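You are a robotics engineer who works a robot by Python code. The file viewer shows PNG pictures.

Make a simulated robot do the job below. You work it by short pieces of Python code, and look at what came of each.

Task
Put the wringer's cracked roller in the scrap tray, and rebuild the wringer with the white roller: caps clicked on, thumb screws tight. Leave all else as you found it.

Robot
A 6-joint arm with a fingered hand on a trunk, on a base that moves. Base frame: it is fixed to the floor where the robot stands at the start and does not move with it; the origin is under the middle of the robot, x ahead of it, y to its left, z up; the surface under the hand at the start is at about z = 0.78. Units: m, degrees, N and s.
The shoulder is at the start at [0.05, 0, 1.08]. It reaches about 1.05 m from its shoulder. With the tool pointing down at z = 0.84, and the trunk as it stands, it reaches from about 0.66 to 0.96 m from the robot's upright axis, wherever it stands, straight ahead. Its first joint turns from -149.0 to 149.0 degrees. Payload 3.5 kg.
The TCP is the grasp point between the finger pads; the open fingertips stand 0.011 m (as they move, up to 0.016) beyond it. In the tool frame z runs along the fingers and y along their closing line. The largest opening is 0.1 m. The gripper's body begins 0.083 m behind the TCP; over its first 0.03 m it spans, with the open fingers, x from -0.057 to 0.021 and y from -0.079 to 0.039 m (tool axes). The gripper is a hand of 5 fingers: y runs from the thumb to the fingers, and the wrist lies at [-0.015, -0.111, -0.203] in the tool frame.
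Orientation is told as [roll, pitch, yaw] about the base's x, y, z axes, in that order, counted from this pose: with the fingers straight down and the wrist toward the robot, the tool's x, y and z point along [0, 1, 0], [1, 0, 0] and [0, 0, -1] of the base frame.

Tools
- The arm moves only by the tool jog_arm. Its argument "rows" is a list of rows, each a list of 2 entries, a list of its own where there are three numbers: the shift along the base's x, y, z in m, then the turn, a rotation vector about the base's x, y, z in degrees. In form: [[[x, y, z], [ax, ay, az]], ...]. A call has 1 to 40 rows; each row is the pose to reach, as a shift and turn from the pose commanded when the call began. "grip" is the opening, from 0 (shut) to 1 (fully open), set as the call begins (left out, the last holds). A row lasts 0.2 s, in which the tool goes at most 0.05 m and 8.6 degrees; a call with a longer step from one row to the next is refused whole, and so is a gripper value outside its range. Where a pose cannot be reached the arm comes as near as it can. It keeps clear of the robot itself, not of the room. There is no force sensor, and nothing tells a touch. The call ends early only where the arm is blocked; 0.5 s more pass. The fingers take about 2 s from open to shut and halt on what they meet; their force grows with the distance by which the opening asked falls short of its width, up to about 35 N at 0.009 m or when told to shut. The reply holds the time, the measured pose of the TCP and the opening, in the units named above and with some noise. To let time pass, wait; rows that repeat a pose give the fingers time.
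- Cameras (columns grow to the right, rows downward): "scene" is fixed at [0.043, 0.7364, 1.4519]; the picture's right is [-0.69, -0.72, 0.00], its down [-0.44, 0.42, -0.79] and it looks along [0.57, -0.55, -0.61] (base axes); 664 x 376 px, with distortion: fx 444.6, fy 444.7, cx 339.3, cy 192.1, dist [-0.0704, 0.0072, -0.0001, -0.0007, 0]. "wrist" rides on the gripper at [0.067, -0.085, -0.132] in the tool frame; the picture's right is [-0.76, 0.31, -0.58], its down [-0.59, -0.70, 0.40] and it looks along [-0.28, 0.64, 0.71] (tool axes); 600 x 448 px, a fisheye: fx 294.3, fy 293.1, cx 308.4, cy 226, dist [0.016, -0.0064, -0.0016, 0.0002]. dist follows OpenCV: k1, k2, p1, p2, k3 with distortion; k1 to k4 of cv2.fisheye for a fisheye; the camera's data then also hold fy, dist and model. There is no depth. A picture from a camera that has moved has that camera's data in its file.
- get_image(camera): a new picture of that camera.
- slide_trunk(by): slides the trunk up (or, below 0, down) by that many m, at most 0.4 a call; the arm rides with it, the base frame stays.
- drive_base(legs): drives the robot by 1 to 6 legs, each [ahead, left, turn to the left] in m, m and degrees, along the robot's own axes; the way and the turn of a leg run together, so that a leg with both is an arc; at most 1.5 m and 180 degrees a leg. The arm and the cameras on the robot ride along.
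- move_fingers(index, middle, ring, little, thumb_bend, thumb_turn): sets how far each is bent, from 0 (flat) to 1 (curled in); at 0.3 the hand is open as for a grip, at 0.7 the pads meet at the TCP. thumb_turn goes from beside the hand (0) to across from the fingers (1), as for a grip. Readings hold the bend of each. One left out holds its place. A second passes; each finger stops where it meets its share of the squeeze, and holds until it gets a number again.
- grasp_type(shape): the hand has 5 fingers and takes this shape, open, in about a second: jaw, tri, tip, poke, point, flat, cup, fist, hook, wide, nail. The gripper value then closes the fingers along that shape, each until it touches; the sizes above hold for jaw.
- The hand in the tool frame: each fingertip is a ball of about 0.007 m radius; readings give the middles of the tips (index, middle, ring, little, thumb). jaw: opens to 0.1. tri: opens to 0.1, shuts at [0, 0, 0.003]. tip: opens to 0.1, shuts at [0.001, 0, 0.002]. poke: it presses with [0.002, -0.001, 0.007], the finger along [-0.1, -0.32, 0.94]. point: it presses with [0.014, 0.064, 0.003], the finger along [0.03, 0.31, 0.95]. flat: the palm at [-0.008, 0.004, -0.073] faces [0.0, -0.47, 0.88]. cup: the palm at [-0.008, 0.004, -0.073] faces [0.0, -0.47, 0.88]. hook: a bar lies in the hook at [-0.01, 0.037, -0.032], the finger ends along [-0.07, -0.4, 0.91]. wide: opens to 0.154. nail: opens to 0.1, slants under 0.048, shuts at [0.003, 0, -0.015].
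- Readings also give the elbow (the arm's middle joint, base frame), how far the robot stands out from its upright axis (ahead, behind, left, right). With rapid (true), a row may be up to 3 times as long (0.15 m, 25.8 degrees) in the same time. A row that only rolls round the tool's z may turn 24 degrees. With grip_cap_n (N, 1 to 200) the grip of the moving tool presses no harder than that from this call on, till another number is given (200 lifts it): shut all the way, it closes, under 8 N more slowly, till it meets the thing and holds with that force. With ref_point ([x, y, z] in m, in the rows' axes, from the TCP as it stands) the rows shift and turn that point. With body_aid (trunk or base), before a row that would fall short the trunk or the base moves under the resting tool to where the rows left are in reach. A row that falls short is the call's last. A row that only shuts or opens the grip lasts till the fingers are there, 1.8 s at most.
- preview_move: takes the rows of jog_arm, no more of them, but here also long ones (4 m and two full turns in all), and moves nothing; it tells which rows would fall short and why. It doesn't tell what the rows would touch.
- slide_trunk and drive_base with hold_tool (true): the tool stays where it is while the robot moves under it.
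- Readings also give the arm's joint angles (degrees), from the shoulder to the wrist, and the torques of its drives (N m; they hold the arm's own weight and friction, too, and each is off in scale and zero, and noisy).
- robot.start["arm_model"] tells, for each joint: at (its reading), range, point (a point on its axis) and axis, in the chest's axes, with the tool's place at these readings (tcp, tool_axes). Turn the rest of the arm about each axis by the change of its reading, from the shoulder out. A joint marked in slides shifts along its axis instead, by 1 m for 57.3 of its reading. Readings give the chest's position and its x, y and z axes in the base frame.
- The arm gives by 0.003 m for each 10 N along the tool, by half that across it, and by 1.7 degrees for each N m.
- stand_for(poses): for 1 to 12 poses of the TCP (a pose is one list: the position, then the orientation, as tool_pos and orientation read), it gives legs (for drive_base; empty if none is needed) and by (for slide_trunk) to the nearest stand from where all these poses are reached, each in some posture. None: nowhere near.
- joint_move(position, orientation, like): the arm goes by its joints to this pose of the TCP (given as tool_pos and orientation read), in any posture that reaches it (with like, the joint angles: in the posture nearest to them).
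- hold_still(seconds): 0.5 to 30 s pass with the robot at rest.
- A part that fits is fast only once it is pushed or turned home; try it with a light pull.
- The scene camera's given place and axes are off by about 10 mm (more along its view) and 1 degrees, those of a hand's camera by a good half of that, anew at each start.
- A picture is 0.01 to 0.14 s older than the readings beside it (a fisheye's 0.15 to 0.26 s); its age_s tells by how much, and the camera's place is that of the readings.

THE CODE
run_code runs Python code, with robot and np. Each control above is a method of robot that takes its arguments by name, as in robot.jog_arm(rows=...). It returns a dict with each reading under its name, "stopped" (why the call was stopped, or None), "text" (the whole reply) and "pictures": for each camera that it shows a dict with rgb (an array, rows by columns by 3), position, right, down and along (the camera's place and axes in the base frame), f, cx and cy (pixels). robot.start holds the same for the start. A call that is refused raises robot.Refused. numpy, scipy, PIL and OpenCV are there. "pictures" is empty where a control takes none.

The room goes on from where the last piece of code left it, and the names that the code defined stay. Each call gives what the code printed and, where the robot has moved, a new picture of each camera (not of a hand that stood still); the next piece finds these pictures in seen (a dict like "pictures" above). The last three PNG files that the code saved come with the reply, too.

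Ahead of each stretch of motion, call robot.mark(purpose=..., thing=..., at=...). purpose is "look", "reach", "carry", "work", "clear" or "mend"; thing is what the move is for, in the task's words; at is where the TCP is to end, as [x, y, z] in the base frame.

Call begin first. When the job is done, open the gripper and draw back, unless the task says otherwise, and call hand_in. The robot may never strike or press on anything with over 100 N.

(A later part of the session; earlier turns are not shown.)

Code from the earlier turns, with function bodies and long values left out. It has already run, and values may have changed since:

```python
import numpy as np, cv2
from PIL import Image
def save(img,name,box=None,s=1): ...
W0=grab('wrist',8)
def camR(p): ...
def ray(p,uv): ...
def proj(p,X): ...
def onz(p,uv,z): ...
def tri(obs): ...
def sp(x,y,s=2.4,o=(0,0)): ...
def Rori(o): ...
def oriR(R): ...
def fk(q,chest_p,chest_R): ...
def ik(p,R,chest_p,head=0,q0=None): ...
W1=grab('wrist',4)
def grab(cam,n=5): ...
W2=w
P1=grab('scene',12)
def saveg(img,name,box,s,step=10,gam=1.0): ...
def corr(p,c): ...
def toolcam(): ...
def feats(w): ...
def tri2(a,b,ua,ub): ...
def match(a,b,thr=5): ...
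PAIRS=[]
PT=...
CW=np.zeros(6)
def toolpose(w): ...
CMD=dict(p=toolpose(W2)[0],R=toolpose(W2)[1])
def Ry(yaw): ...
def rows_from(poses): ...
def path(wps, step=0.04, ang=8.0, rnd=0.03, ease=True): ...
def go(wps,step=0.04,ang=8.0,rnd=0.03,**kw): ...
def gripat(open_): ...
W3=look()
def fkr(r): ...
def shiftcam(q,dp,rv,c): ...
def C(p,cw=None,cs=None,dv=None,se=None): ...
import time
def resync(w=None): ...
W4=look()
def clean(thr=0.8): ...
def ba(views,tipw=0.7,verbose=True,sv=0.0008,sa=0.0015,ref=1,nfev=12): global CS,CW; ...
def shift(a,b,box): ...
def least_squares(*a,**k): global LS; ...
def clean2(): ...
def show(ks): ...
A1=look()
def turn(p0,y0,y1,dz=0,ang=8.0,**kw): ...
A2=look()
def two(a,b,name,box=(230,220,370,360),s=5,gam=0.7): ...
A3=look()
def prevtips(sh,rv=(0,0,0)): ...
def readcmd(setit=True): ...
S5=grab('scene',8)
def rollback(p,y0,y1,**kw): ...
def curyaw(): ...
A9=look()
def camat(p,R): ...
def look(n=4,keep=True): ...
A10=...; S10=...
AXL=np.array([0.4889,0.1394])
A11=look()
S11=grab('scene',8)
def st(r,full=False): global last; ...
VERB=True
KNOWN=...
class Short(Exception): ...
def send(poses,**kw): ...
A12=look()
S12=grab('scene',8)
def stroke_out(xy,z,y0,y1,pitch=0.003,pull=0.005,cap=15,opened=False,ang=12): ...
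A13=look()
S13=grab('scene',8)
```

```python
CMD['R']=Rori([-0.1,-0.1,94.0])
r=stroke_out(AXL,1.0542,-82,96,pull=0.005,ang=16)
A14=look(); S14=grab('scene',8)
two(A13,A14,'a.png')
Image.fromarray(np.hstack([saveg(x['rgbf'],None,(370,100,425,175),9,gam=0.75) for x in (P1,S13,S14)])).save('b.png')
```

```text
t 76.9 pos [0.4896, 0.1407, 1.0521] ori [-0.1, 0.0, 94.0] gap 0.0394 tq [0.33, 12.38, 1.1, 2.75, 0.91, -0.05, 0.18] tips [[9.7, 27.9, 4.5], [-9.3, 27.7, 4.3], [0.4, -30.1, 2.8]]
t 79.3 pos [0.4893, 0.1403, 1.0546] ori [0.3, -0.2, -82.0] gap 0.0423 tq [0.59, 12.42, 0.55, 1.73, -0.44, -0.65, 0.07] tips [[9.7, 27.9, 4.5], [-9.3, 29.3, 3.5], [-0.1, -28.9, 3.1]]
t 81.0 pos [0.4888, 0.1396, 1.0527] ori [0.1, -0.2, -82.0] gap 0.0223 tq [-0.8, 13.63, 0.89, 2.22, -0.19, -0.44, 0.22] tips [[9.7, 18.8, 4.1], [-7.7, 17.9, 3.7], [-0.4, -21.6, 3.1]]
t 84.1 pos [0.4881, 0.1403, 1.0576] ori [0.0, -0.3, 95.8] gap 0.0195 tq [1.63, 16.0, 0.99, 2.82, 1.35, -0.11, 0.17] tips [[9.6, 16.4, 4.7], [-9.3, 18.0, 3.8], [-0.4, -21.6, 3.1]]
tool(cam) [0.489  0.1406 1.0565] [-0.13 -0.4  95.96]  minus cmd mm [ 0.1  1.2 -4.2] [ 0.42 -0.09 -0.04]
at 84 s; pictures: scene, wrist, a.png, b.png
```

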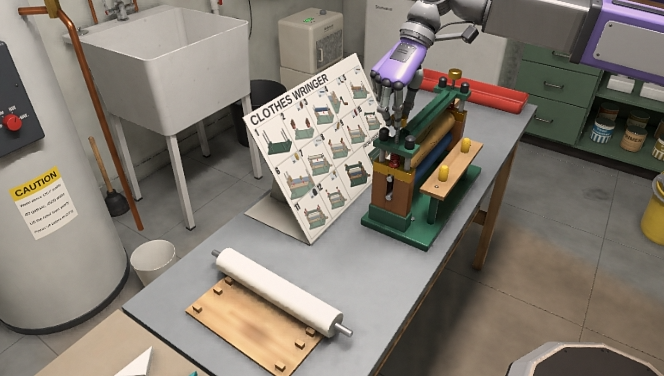

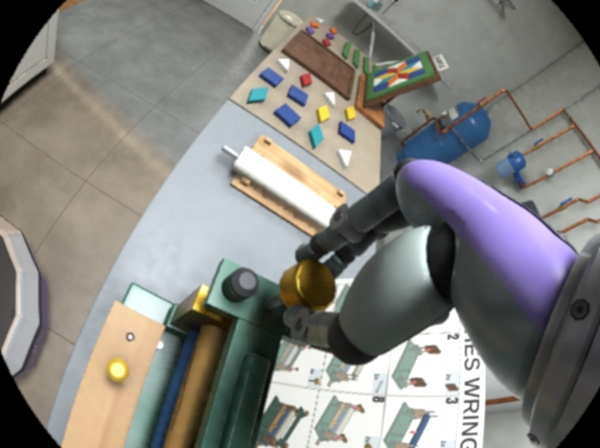

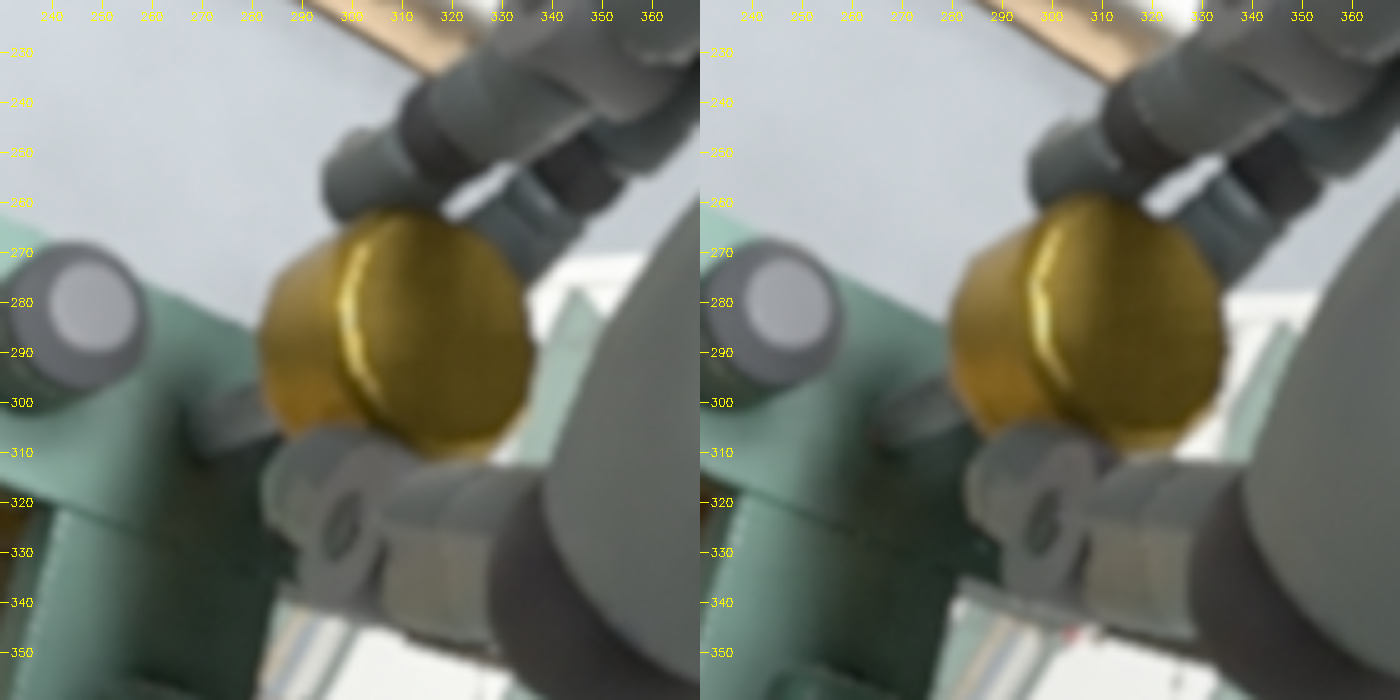

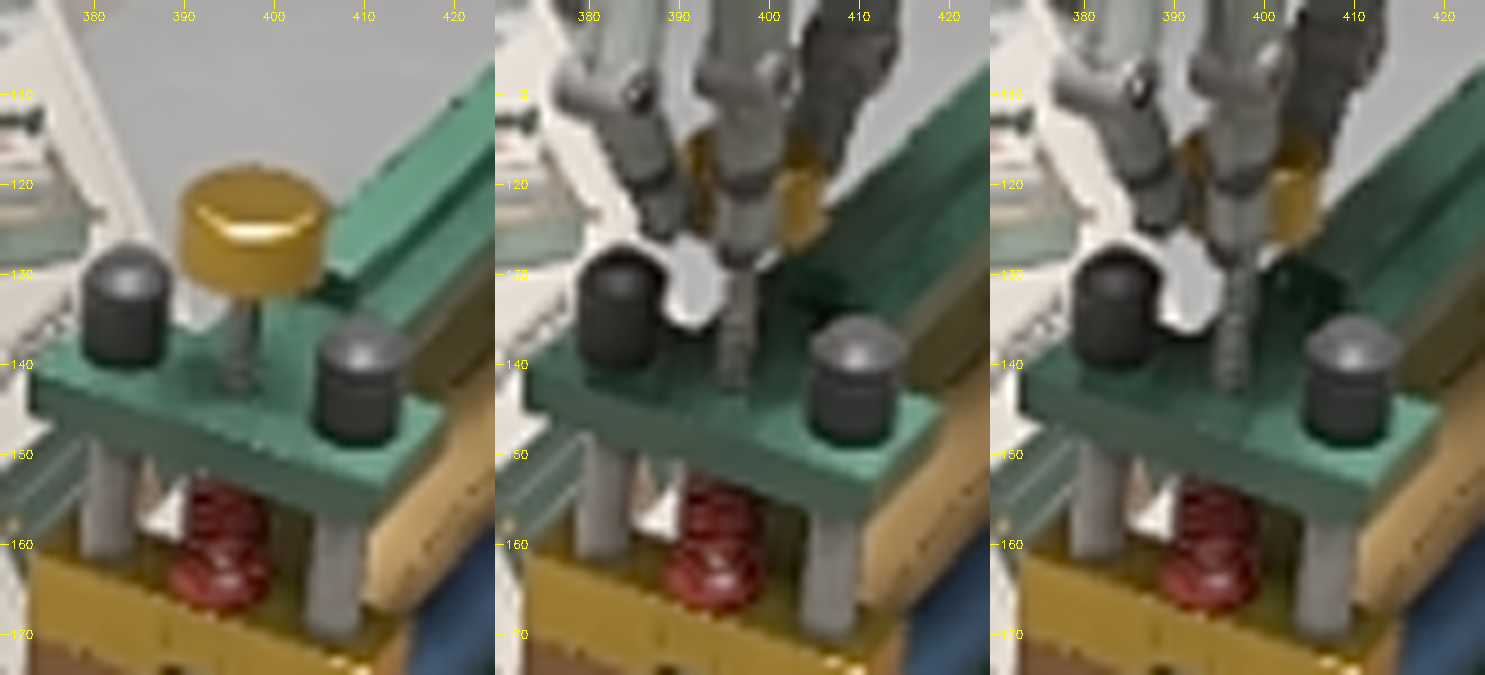

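```python
r=send([(CMD['p']+[0,0,d],CMD['R']) for d in (0.003,0.006)])
A15=look(); S15=grab('scene',8)
two(A14,A15,'a.png')
Image.fromarray(np.hstack([saveg(x['rgbf'],None,(370,100,425,175),9,gam=0.75) for x in (P1,S14,S15)])).save('b.png')
```

```text
t 84.8 pos [0.489, 0.1392, 1.0602] ori [0.2, -0.2, 95.9] gap 0.0191 tq [2.54, 20.0, 0.81, 4.83, 2.09, 0.26, 0.21] tips [[9.6, 16.4, 4.7], [-9.0, 18.8, 5.2], [-0.4, -21.6, 3.1]]
tool(cam) [0.4874 0.1419 1.0596] [ 0.14 -0.4  95.97]  minus cmd mm [-1.5  2.5 -7. ] [ 0.39  0.18 -0.03]
at 85 s; pictures: scene, wrist, a.png, b.png
```

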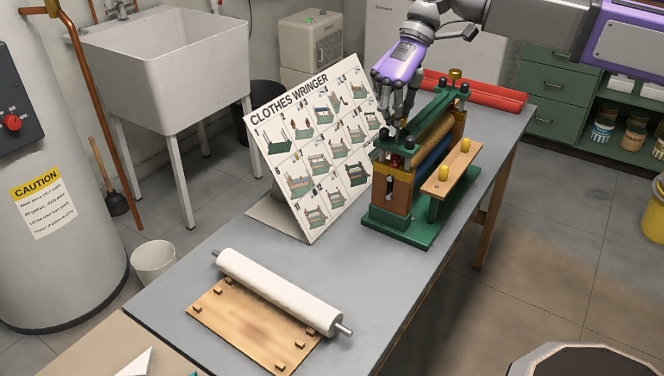

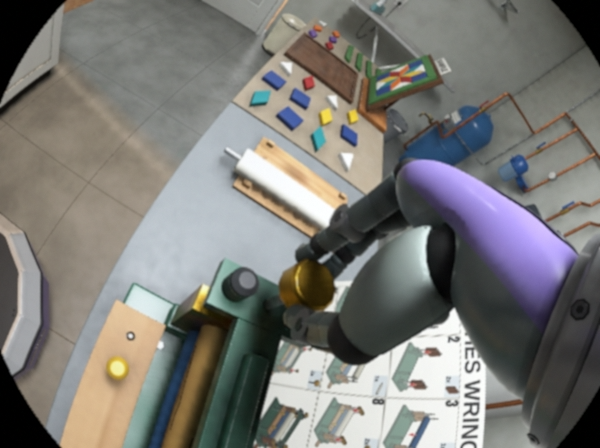

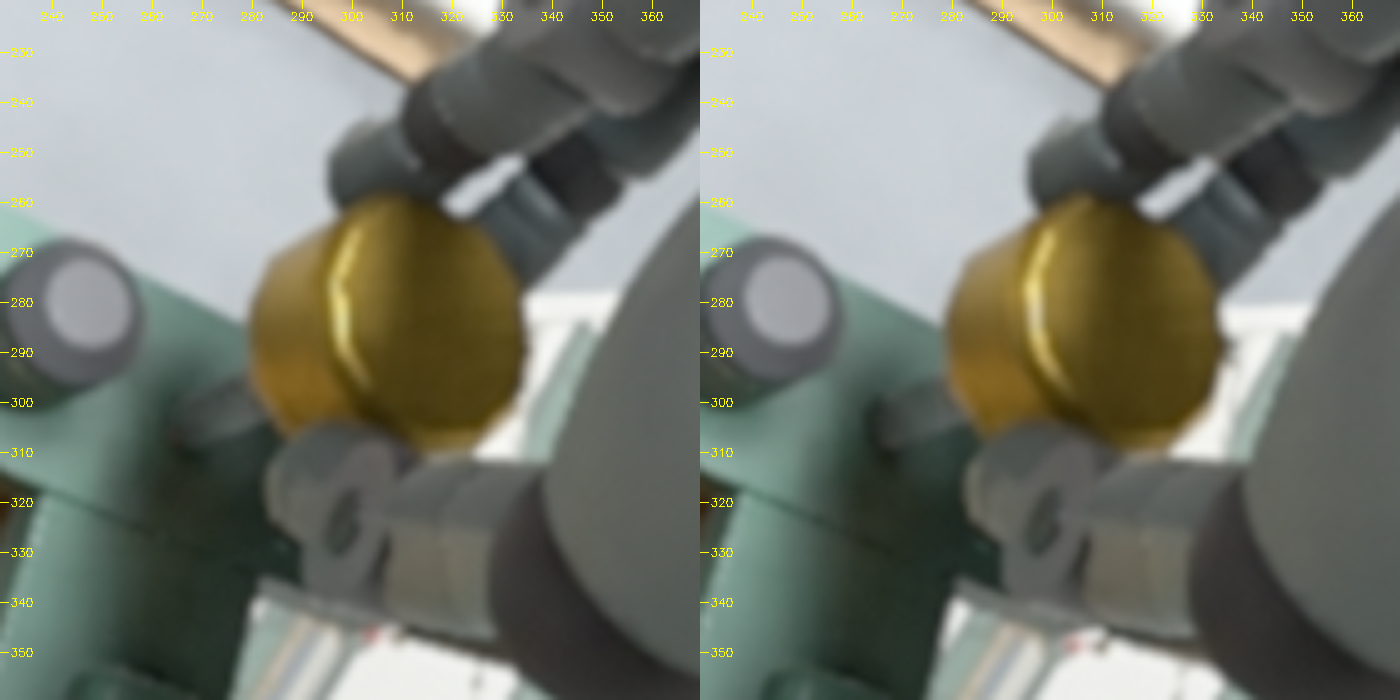

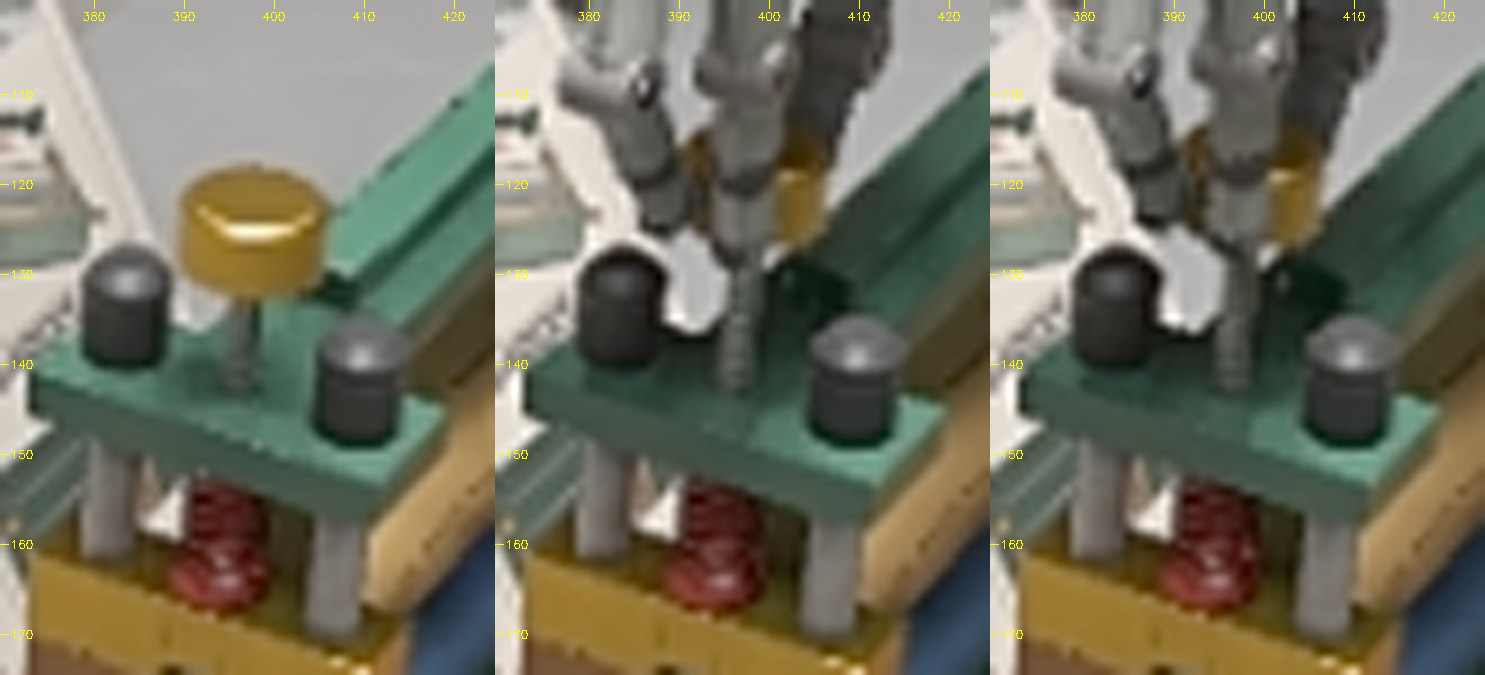

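```python
p=np.r_[AXL,1.0553]
send([(p+[0,0,0.004],CMD['R'])]+[(p,CMD['R'])]*2,grip=0.42)
rollback(p,96,-82)
A16=look(); S16=grab('scene',8)
r=stroke_out(AXL,1.0553,-82,96,pull=0.005,ang=16,opened=True)
A17=look(); S17=grab('scene',8)
two(A16,A17,'a.png')
Image.fromarray(np.hstack([saveg(x['rgbf'],None,(370,100,425,175),9,gam=0.75) for x in (S5,S16,S17)])).save('b.png')
```

```text
t 85.9 pos [0.4893, 0.139, 1.0551] ori [0.1, -0.3, 95.8] gap 0.0356 tq [0.48, 12.27, 1.09, 2.51, 0.97, -0.14, 0.23] tips [[8.8, 26.8, 4.5], [-9.1, 28.3, 4.0], [-0.6, -29.0, 3.0]]
t 88.5 pos [0.4905, 0.1394, 1.0533] ori [0.1, -0.1, -81.9] gap 0.0441 tq [-0.02, 12.81, 1.34, 1.91, -0.54, -0.38, 0.03] tips [[9.1, 28.2, 3.5], [-8.5, 28.8, 3.6], [-0.4, -29.1, 1.9]]
tool(cam) [0.4885 0.1383 1.0553] [ -0.09  -0.19 -81.88]  minus cmd mm [-0.4 -1.1 -0. ] [-0.2   0.06  0.12]
t 90.1 pos [0.4898, 0.1393, 1.055] ori [0.0, 0.1, -81.9] gap 0.023 tq [-0.98, 12.9, 1.02, 2.04, -0.1, -0.41, 0.11] tips [[8.4, 17.7, 3.6], [-9.1, 19.1, 3.4], [0.2, -20.9, 3.0]]
t 93.1 pos [0.49, 0.139, 1.0609] ori [-0.3, -0.2, 96.1] gap 0.0218 tq [0.2, 12.39, 0.73, 2.55, 1.09, -0.05, 0.19] tips [[9.3, 16.8, 4.2], [-8.5, 18.9, 4.2], [0.2, -20.9, 3.0]]
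tool(cam) [0.4898 0.1398 1.0627] [-0.21 -0.24 96.13]  minus cmd mm [0.9 0.4 0.9] [ 0.26 -0.18  0.13]
at 93 s; pictures: scene, wrist, a.png, b.png
```

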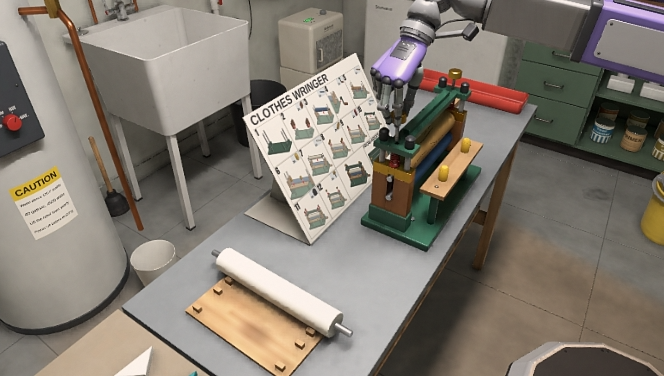

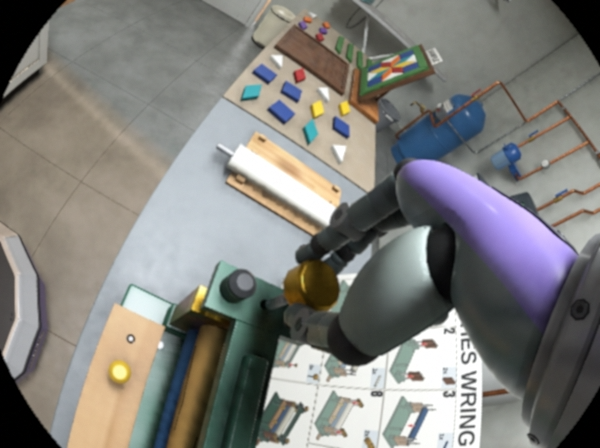

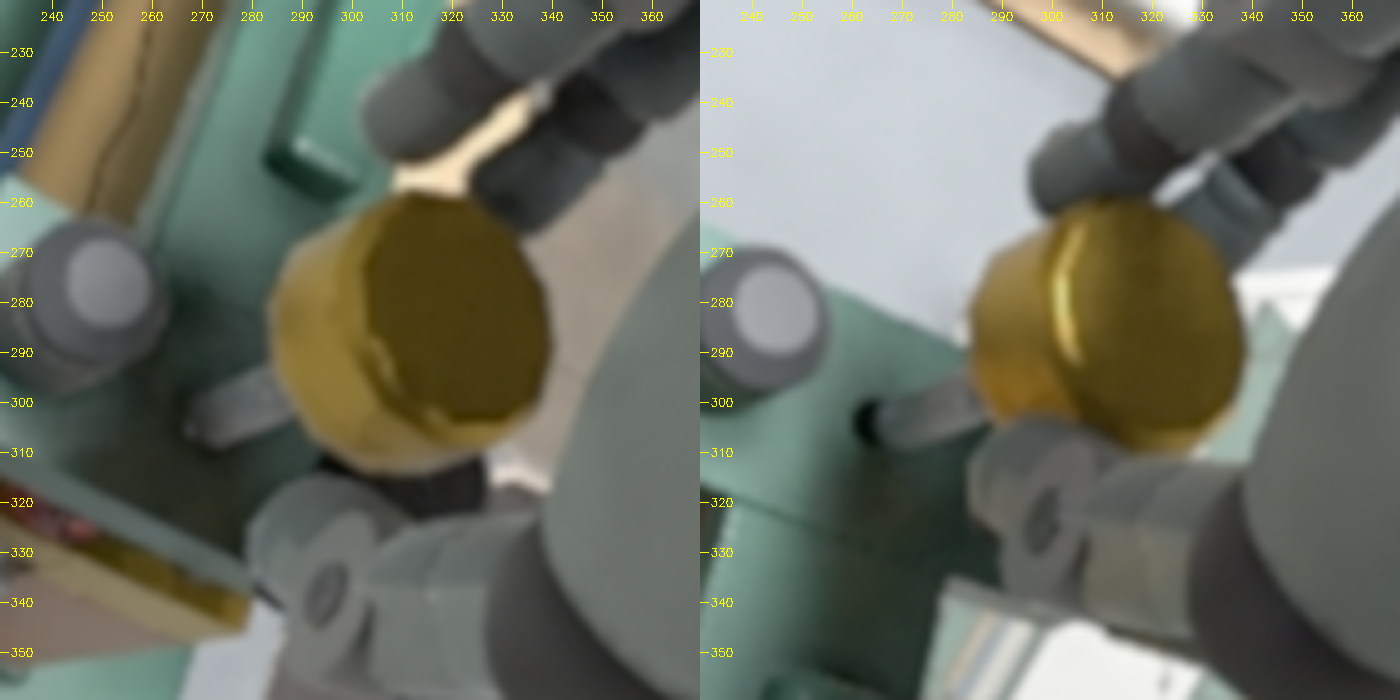

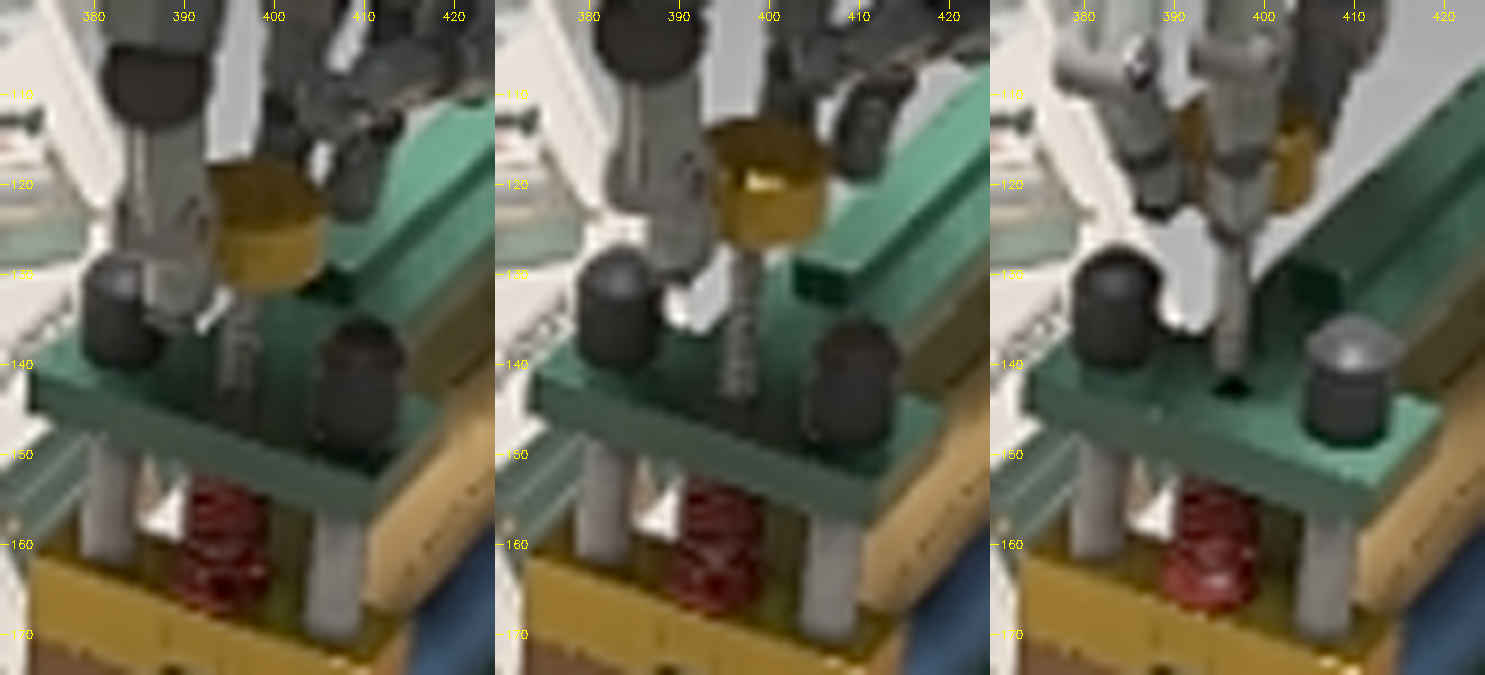

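```python
SCRL=dict(free=A17)
H1=np.array([0.705,-0.313,0.813])
robot.mark(purpose='carry',thing='left thumb screw',at=[0.705,-0.313,0.845])
wps=[(np.r_[AXL,1.105],80,0.025),(np.r_[H1[:2],1.075],20),(H1+[0,0,0.075],13.6)]
ps=path(wps,step=0.045,rnd=0.06); print(len(ps),robot.preview_move(rows=rows_from(ps))['text'][:200])
r=send(ps)
B1=look()
saveg(B1['rgbf'],'a.png',(200,220,380,380),6,gam=0.8)
```

```text
19 every row is in reach
fingertips at the last pose, as now bent (base frame): [[0.72, -0.3, 0.884], [0.726, -0.316, 0.884], [0.692, -0.34, 0.943], [0.696, -0.348, 0.95], [0.685, -0.318, 0.885]]
t 98.0 pos [0.7038, -0.3113, 0.8881] ori [0.2, 0.0, 13.9] gap 0.0231 tq [0.56, 14.78, 0.63, -7.18, 0.6, 0.67, 0.25] tips [[10.1, 17.6, 4.6], [-8.5, 18.9, 4.2], [0.2, -20.9, 3.0]]
tool(cam) [ 0.7041 -0.3122  0.8873] [ 0.02 -0.03 13.78]  minus cmd mm [-0.9  0.8 -0.7] [ 0.03 -0.02  0.18]
at 98 s; pictures: scene, wrist, a.png
```

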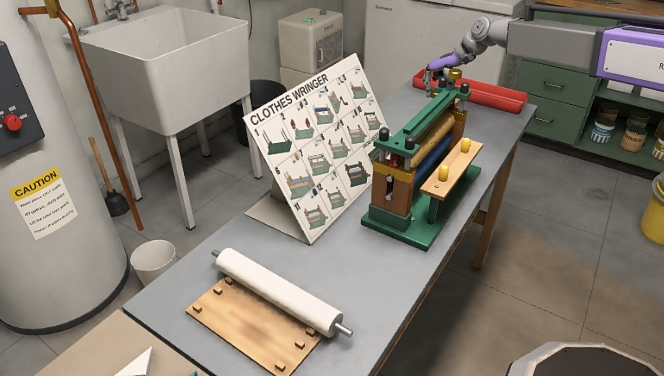

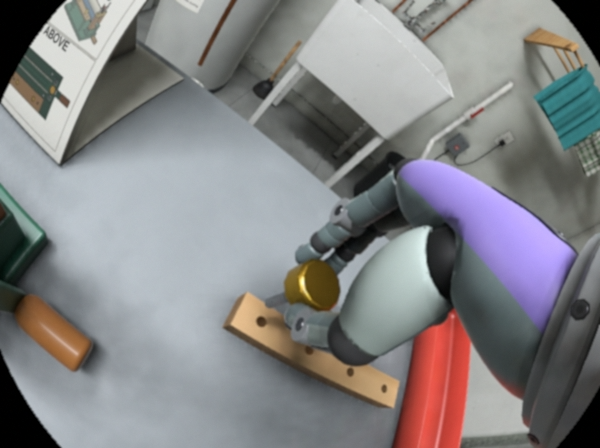

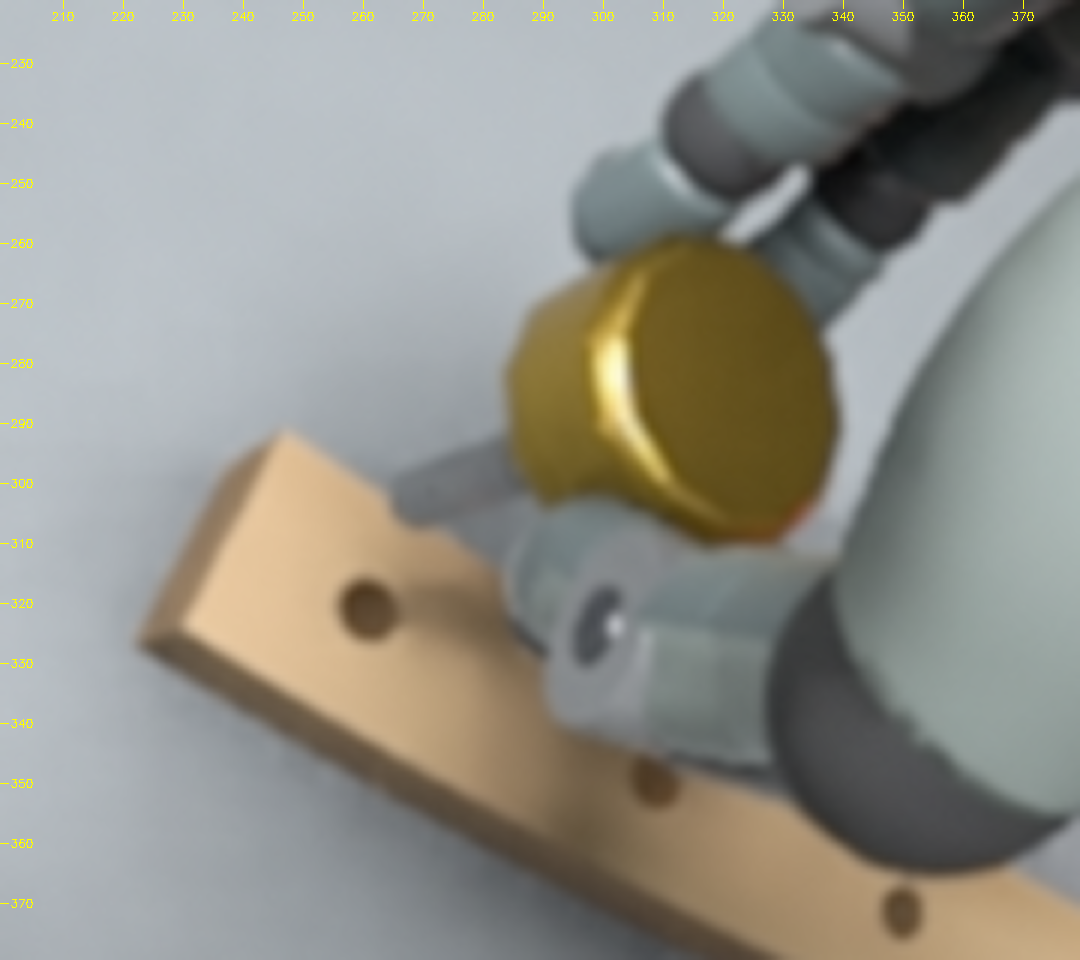

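```python
def blob(w,uv,rad=7,dark=True,ch=None):
    g=w['rgbf'].mean(2) if ch is None else ch(w['rgbf']); u,v=uv
    for it in range(3):
        ys,xs=np.mgrid[int(round(v))-rad:int(round(v))+rad+1,int(round(u))-rad:int(round(u))+rad+1]
        G=g[ys,xs]; d=np.hypot(xs-u,ys-v); bg=np.median(G[(d>rad-1.5)&(d<=rad+.5)]); c=np.median(G[d<1.6])
        W_=np.clip(((G-bg)/(c-bg)-0.3)/0.4,0,1)*(d<=rad)
        u,v=(W_*xs).sum()/W_.sum(),(W_*ys).sum()/W_.sum()
    return np.array([u,v]),np.sqrt(W_.sum()/np.pi)
for k,uv,rd in (('h1',(260.9,321.1),8),('h3',(350,371.5),6),('h4',(384,388),5)):
    b_,rr=blob(B1,uv,rd); print(k,b_,rr); PT[k].append((B1,tuple(b_)))
# cap tops seen while turning
PT['capLB']+=[(A1,(259.6,270.3)),(A16,(251.3,276.2))]
PT['capLF']+=[(A3,(258.3,271.7)),(A9,(253.3,276.7)),(A17,(244.6,281.2))]
for w_ in (A1,A2,A3,A9,A16,A17,B1): w_['stand']=1
for a,b in ((A1,W3),(A1,A2),(A2,W2),(A2,A3),(A2,A9),(A9,A17),(A16,W3),(B1,W2),(B1,A2),(A3,W2),(A16,W2),(B1,W0)):
    ua,ub=match(C(a),C(b),4); print(len(ua),end=' '); PAIRS.append((a,b,ua,ub))
clean(1.2); clean2(); print([len(p[2]) for p in PAIRS])
BAV=[W0,W1,W2,W3,W4,A1,A2,A3,A9,A16,A17,B1]
t=time.time(); ba(BAV,nfev=25,verbose=True,sv=0.001,sa=0.0015); print(time.time()-t)
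i=np.argsort(-np.abs(LS.fun))[:12]; print(len(LS.fun),i,LS.fun[i],LS.status,LS.nfev)
```

```text
h1 [262.2978 320.9987] 5.552533
h3 [349.8435 371.4662] 3.832236
h4 [383.6825 388.2428] 3.1475532
555 95 180 95 84 51 584 6 14 50 64 19 [77, 78, 71, 18, 19, 65, 33, 48, 80, 44, 74, 70, 65, 1, 66, 5, 9, 30, 8, 17]
 view 0 [-0.7  0.1 -1. ] [ 0.05  0.01 -0.05]
 view 1 [ 0.7 -0.1 -1. ] [-0.06  0.32  0.04]
 view 2 [-1.6 -3.9  0.5] [0.15 0.02 0.01]
 view 3 [0.6 0.4 0.3] [-0.02 -0.04 -0.01]
 view 4 [-0.3 -1.   2.8] [-0.16 -0.   -0.03]
 view 5 [-0.7 -0.1  0.2] [ 0.01  0.01 -0.02]
 view 6 [ 0.8 -0.1 -0.2] [-0.17 -0.12 -0.14]
 view 7 [ 0.5  0.5 -0.1] [-0.01  0.02  0.04]
 view 8 [-0.4 -0.  -2.8] [ 0.01 -0.06  0.  ]
 view 9 [1.1 0.9 0.5] [ 0.01 -0.01  0.11]
 view 10 [-0.8  0.2 -0. ] [0.   0.01 0.01]
 view 11 [0.4 0.3 0.3] [0.02 0.02 0.04]
 stand 0 [-0.3106  1.8049] -0.023245330310024695
CW [-2.0987  0.3075 -1.2451] [0.6307 0.0902 0.124 ] sd [0.4875 0.5561 0.9095] [0.1178 0.1006 0.1432]
CS [9.732  0.836  1.9245] [0.0135 0.4367 0.1734] cost 455.76979454985667
tips [-0.5  1.7 -2.3  1.6  0.5 -0.4 -0.3 -0.3 -0.9  0.5  2.6  0.1]
signTL [0.7121 0.3344 1.0469] uv [0.7707 0.1575] [ 0.1  0.1  0.1 -0.1]
signTR [ 0.8073 -0.0713  1.047 ] uv [ 0.7679 -0.2591] [-0.4 -0.1  0.2 -0.3  0.2  1.  -0.8 -0.1]
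signBL [0.5668 0.2998 0.7892] uv [0.6214 0.1581] [ 0.1 -0.  -0.   0.1 -0.2  0. ]
tabFL [0.6916 0.6626 0.7818] uv [0.828  0.4814] [-0.2 -0.1 -0.2  0.3]
rackFL [0.5948 0.5808 0.79  ] uv [0.7147 0.4247] [-0. -0. -0.  0.]
axleF [0.6649 0.4729 0.8154] uv [0.7574 0.3033] [ 0.2  0.1  0.1 -0.3]
knobL [0.4894 0.1392 1.0497] uv [0.5084 0.0202] [-0.1  0.2  0.2 -0.2  0.3 -0.3 -0.   0.2]
capLB [0.5162 0.1454 1.0271] uv [0.5359 0.0199] [ 0.2  0.  -0.2  0.1 -0.5  0.3  0.5 -0.3 -0.2  0.2 -0.  -0.2]
capLF [0.462  0.1324 1.0269] uv [0.4802 0.0201] [ 0.3  0.3 -0.   0.3  0.3  0.2  0.   0.  -0.1 -0.1]
bscrew [0.4252 0.0731 0.9018] uv [ 0.4305 -0.029 ] [-0. -0. -0.  0.]
bBL [0.4458 0.1026 0.899 ] uv [ 0.4575 -0.0051] [ 0.  0.  0. -0.]
bFL [0.3941 0.0915 0.8993] uv [ 0.4046 -0.0038] [ 0.4 -0.   0.  -0.3]
rivet [0.4583 0.0958 0.8064] uv [ 0.468  -0.0146] [-0.1 -0.  -0.   0.1]
capRB [ 0.5834 -0.1418  1.0265] uv [ 0.5337 -0.275 ] [-0.2  0.4  0.1 -0.2  0.3  0.1]
knobR [ 0.5576 -0.1516  1.0494] uv [ 0.5063 -0.2785] [ 0.1  0.1  0.  -0.1  0.1 -0. ]
plBL [0.526  0.1655 1.0044] uv [0.5502 0.0372] [-0.3 -0.1 -0.1  0.2]
plFL [0.445  0.1472 1.0034] uv [0.4671 0.0384] [-0.1 -0.  -0.   0. ]
plFR [0.454  0.1112 1.0048] uv [0.4674 0.0013] [ 0.1  0.   0.  -0.1]
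trayA [ 0.9206 -0.4886  0.8261] uv [ 0.7799 -0.6914] [ 0.5 -0.3 -0.  -0.2 -0.3  0.2]
trayB [ 0.9449 -0.5808  0.8232] uv [ 0.7819 -0.7867] [-0.2  0.  -0.2  0.4 -0.1 -0.3]
h1 [ 0.7038 -0.3242  0.8047] uv [ 0.6079 -0.4807] [ 0.4 -0.1  0.3 -0.5  0.3  0.4 -0.   0.2 -0.3 -0. ]
h2 [ 0.7147 -0.3708  0.8081] uv [ 0.6075 -0.5285] [ 0.   0.3 -0.1 -0.4  0.  -0.2  0.2 -0.1]
h3 [ 0.7264 -0.4236  0.8053] uv [ 0.6064 -0.5825] [ 0.   0.2 -0.2 -0.3 -0.1  0.2  0.2  0.7  0.3 -0.3]
h4 [ 0.7375 -0.4733  0.8058] uv [ 0.6056 -0.6334] [-0.   0.  -0.1 -0.1 -0.1  0.2  0.1  0.3  0.2 -0.2]
capRF [ 0.5299 -0.1547  1.0259] uv [ 0.4787 -0.275 ] [ 0.2 -0.1 -0.2  0.4]
rivBL [0.5379 0.1144 0.8086] uv [ 0.5497 -0.0153] [ 0.3 -0.3  0.3 -0.1 -0.1 -0.5 -0.4  0.3]
rivBR [ 0.5887 -0.1064  0.8096] uv [ 0.5472 -0.2419] [ 0.1 -0.2  0.1  0.1 -0.3 -0.1]
plBR [0.5335 0.1299 1.0024] uv [0.5491 0.0008] [ 0.3 -0.2 -0.4  0.4  0.1  0. ]
8.420682430267334
3789 [1042 1060  973 1071  983 1031 2863 1072 1007 2950 2932   19] [ 6.5217  6.436  -6.0606  5.0544 -4.5373  4.4548  4.2419  4.1727 -4.129  -4.0977 -4.088  -3.8929] 2 11
at 98 s; pictures: none, as the robot has not moved
```

```python
def TC(): return corr(toolcam(),CW)
def intool(uv,z): return onz(TC(),uv,z)
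print('knob top',intool((319.5,284.5),-0.0064),'tip',intool((269.5,302.3),0.052),intool((269.5,302.3),0.054))
print('hole in beam at A17',intool((264.5,304),1.0618-1.0035))
hb=intool((260.9,321.1),0.888-0.805); print('hole in tool',hb, CMD['p']+CMD['R']@hb)
tip=intool((269.5,302.3),0.053)
tgt=CMD['p']+CMD['R']@(hb-tip)+[0,0,0.005]; print(tgt)
r=go([(tgt,13.6)],step=0.015)
B2=look()
saveg(B2['rgbf'],'a.png',(230,260,330,350),10,gam=0.8)
```

```text
knob top [-0.0012 -0.0017 -0.0064] tip [ 0.0001 -0.0001  0.052 ] [-0.0006  0.0009  0.054 ]
hole in beam at A17 [ 0.0008 -0.0005  0.0583]
hole in tool [-0.0112 -0.0042  0.083 ] [ 0.7036 -0.3249  0.805 ]
[ 0.7031 -0.3248  0.863 ]
t 98.9 pos [0.703, -0.3241, 0.8637] ori [0.2, 0.0, 13.9] gap 0.0227 tq [0.3, 14.44, 1.16, -8.59, 0.47, 0.53, 0.22] tips [[10.1, 17.6, 4.6], [-8.5, 18.9, 4.2], [0.2, -20.9, 3.0]]
tool(cam) [ 0.7029 -0.324   0.8634] [ 0.12 -0.11 13.87]  minus cmd mm [-0.3  0.8  0.4] [ 0.15 -0.08  0.27]
at 99 s; pictures: scene, wrist, a.png
```

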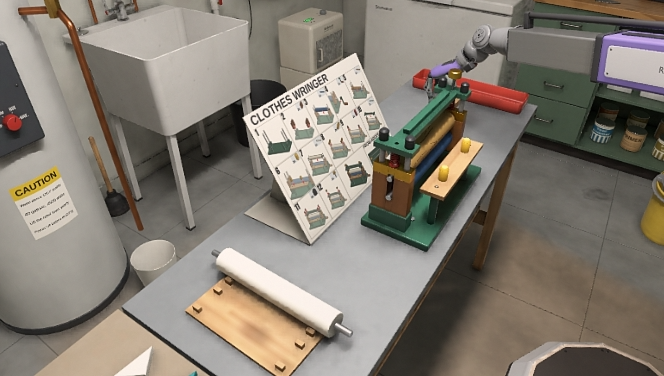

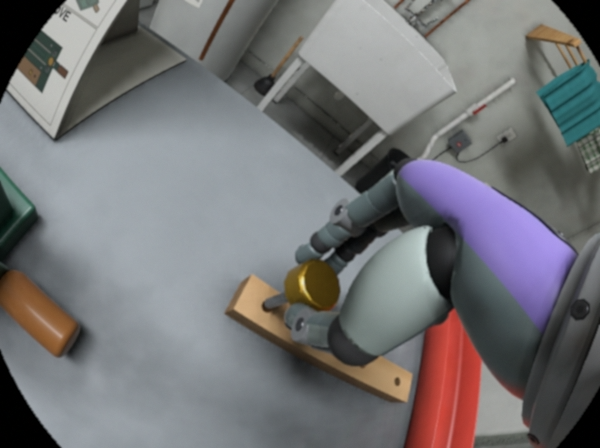

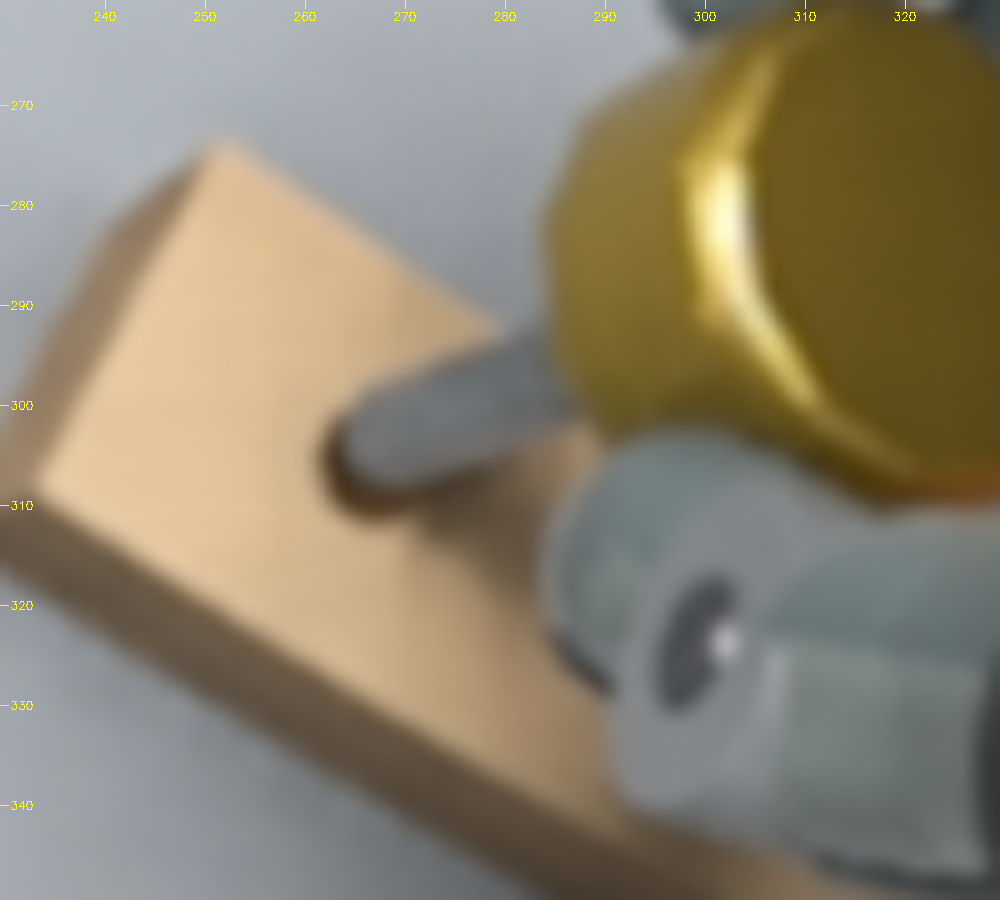

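```python
tip=intool((269.3,303),0.053); hb=intool((266.7,305.7),0.058); d=CMD['R']@(hb-tip); print(d)
xy=CMD['p'][:2]+d[:2]
r=go([(np.r_[xy,0.860],13.6,0.004),(np.r_[xy,0.8355],13.6,0.008)],rnd=0.001)
B3=look()
saveg(B3['rgbf'],'a.png',(230,240,350,350),8,gam=0.8)
```

```text
[-0.0005 -0.001  -0.005 ]
t 100.3 pos [0.7032, -0.3261, 0.8381] ori [0.2, -0.1, 13.9] gap 0.0224 tq [-0.06, 10.87, 0.94, -7.56, 0.26, 0.2, 0.12] tips [[9.8, 18.1, 4.3], [-8.8, 18.0, 3.5], [0.2, -20.9, 3.0]]
tool(cam) [ 0.7033 -0.3256  0.8376] [ 0.02 -0.08 13.93]  minus cmd mm [0.6 0.1 2.1] [ 0.04 -0.07  0.33]
at 100 s; pictures: scene, wrist, a.png
```

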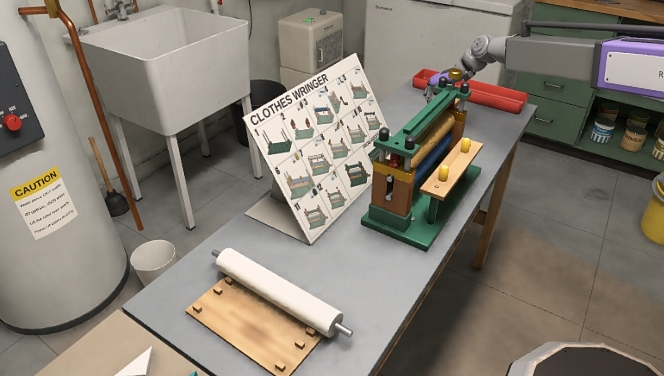

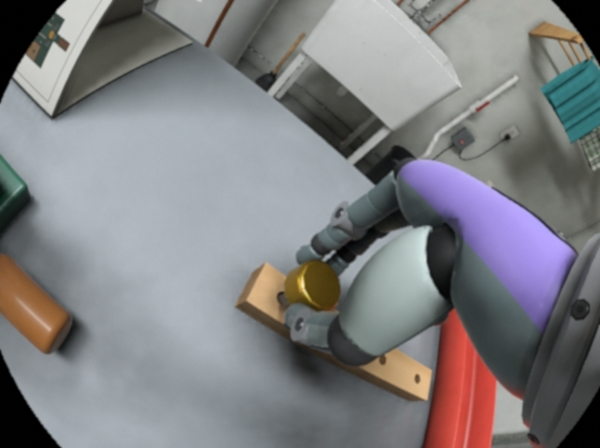

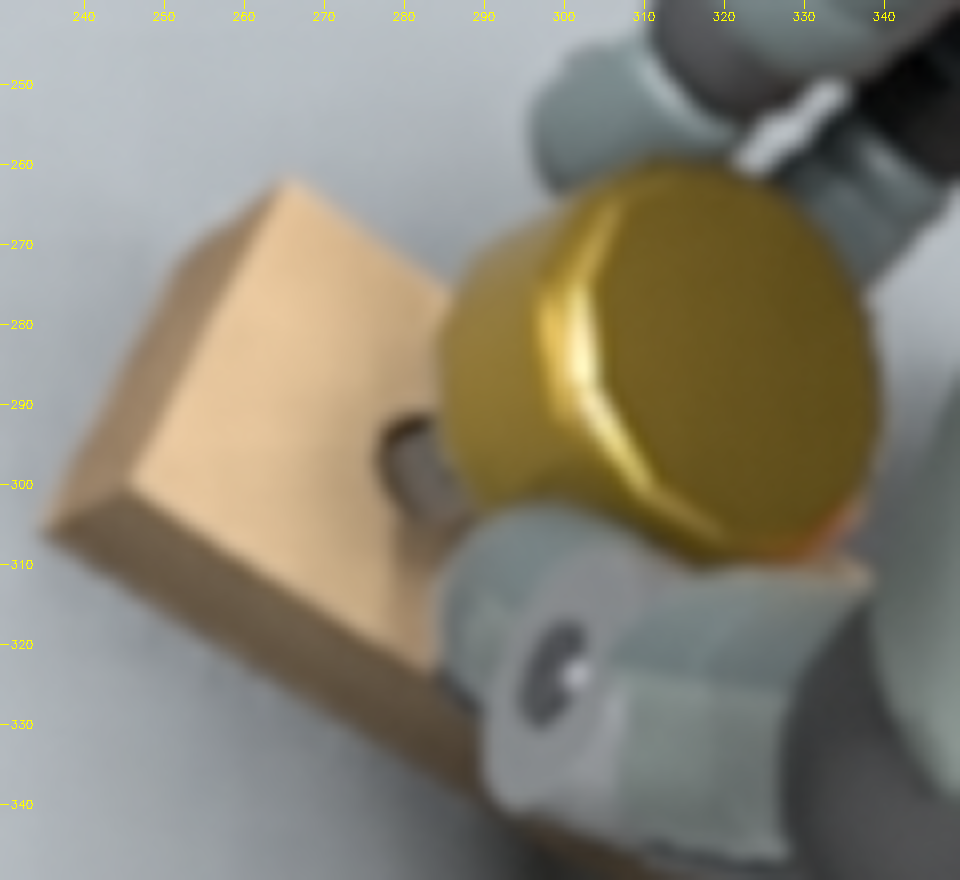

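```python
SCRL['park']=(np.r_[xy,0.8378],13.6); SCRL['parkview']=B3
robot.mark(purpose='clear',thing='left thumb screw',at=[xy[0],xy[1],0.88])
send([(np.r_[xy,0.8375],Ry(13.6))]*3,grip=0.52)
SCRL['rel']=look()
KR=np.array([0.5576,-0.1516,1.0494])
robot.mark(purpose='reach',thing='right thumb screw',at=[0.5576,-0.1516,1.045])
wps=[(np.r_[xy,0.89],13.6,0.025),([0.665,-0.285,1.07],-35),(KR+[0,0,0.045],-110),(KR+[0,0,0.02],-110,0.02)]
ps=path(wps,step=0.045,rnd=0.05,ang=8.4); print(len(ps),robot.preview_move(rows=rows_from(ps))['text'][:200])
r=send(ps)
C1=look()
saveg(C1['rgbf'],'a.png',(200,220,380,380),6,gam=0.7)
saveg(SCRL['rel']['rgbf'],'b.png',(230,240,350,350),6,gam=0.8)
print(proj(camat(CMD['p'],CMD['R']),KR))
```

```text
t 101.4 pos [0.7032, -0.3266, 0.8379] ori [0.2, 0.0, 13.9] gap 0.0445 tq [0.51, 13.82, 1.29, -9.31, 0.57, 0.41, 0.19] tips [[8.9, 30.4, 3.7], [-9.3, 29.2, 3.9], [0.0, -30.3, 3.1]]
tool(cam) [ 0.7032 -0.3261  0.8374] [ 0.05  0.01 13.95]  minus cmd mm [ 0.5 -0.3 -0.1] [0.04 0.02 0.35]
20 every row is in reach
fingertips at the last pose, as now bent (base frame): [[0.555, -0.185, 1.065], [0.539, -0.177, 1.065], [0.543, -0.126, 1.118], [0.534, -0.125, 1.126], [0.569, -0.121, 1.066]]
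t 106.5 pos [0.5574, -0.1508, 1.0679] ori [0.3, -0.2, -110.1] gap 0.0526 tq [1.21, 12.32, 1.26, 3.56, -0.4, -0.41, 0.12] tips [[8.2, 32.6, 4.1], [-9.4, 32.7, 3.6], [0.4, -33.4, 3.0]]
tool(cam) [ 0.5567 -0.1518  1.0687] [   0.11   -0.27 -109.95]  minus cmd mm [-0.9 -0.2 -0.7] [-0.29 -0.02  0.05]
[293.6126 292.0677]
at 106 s; pictures: scene, wrist, a.png, b.png
```

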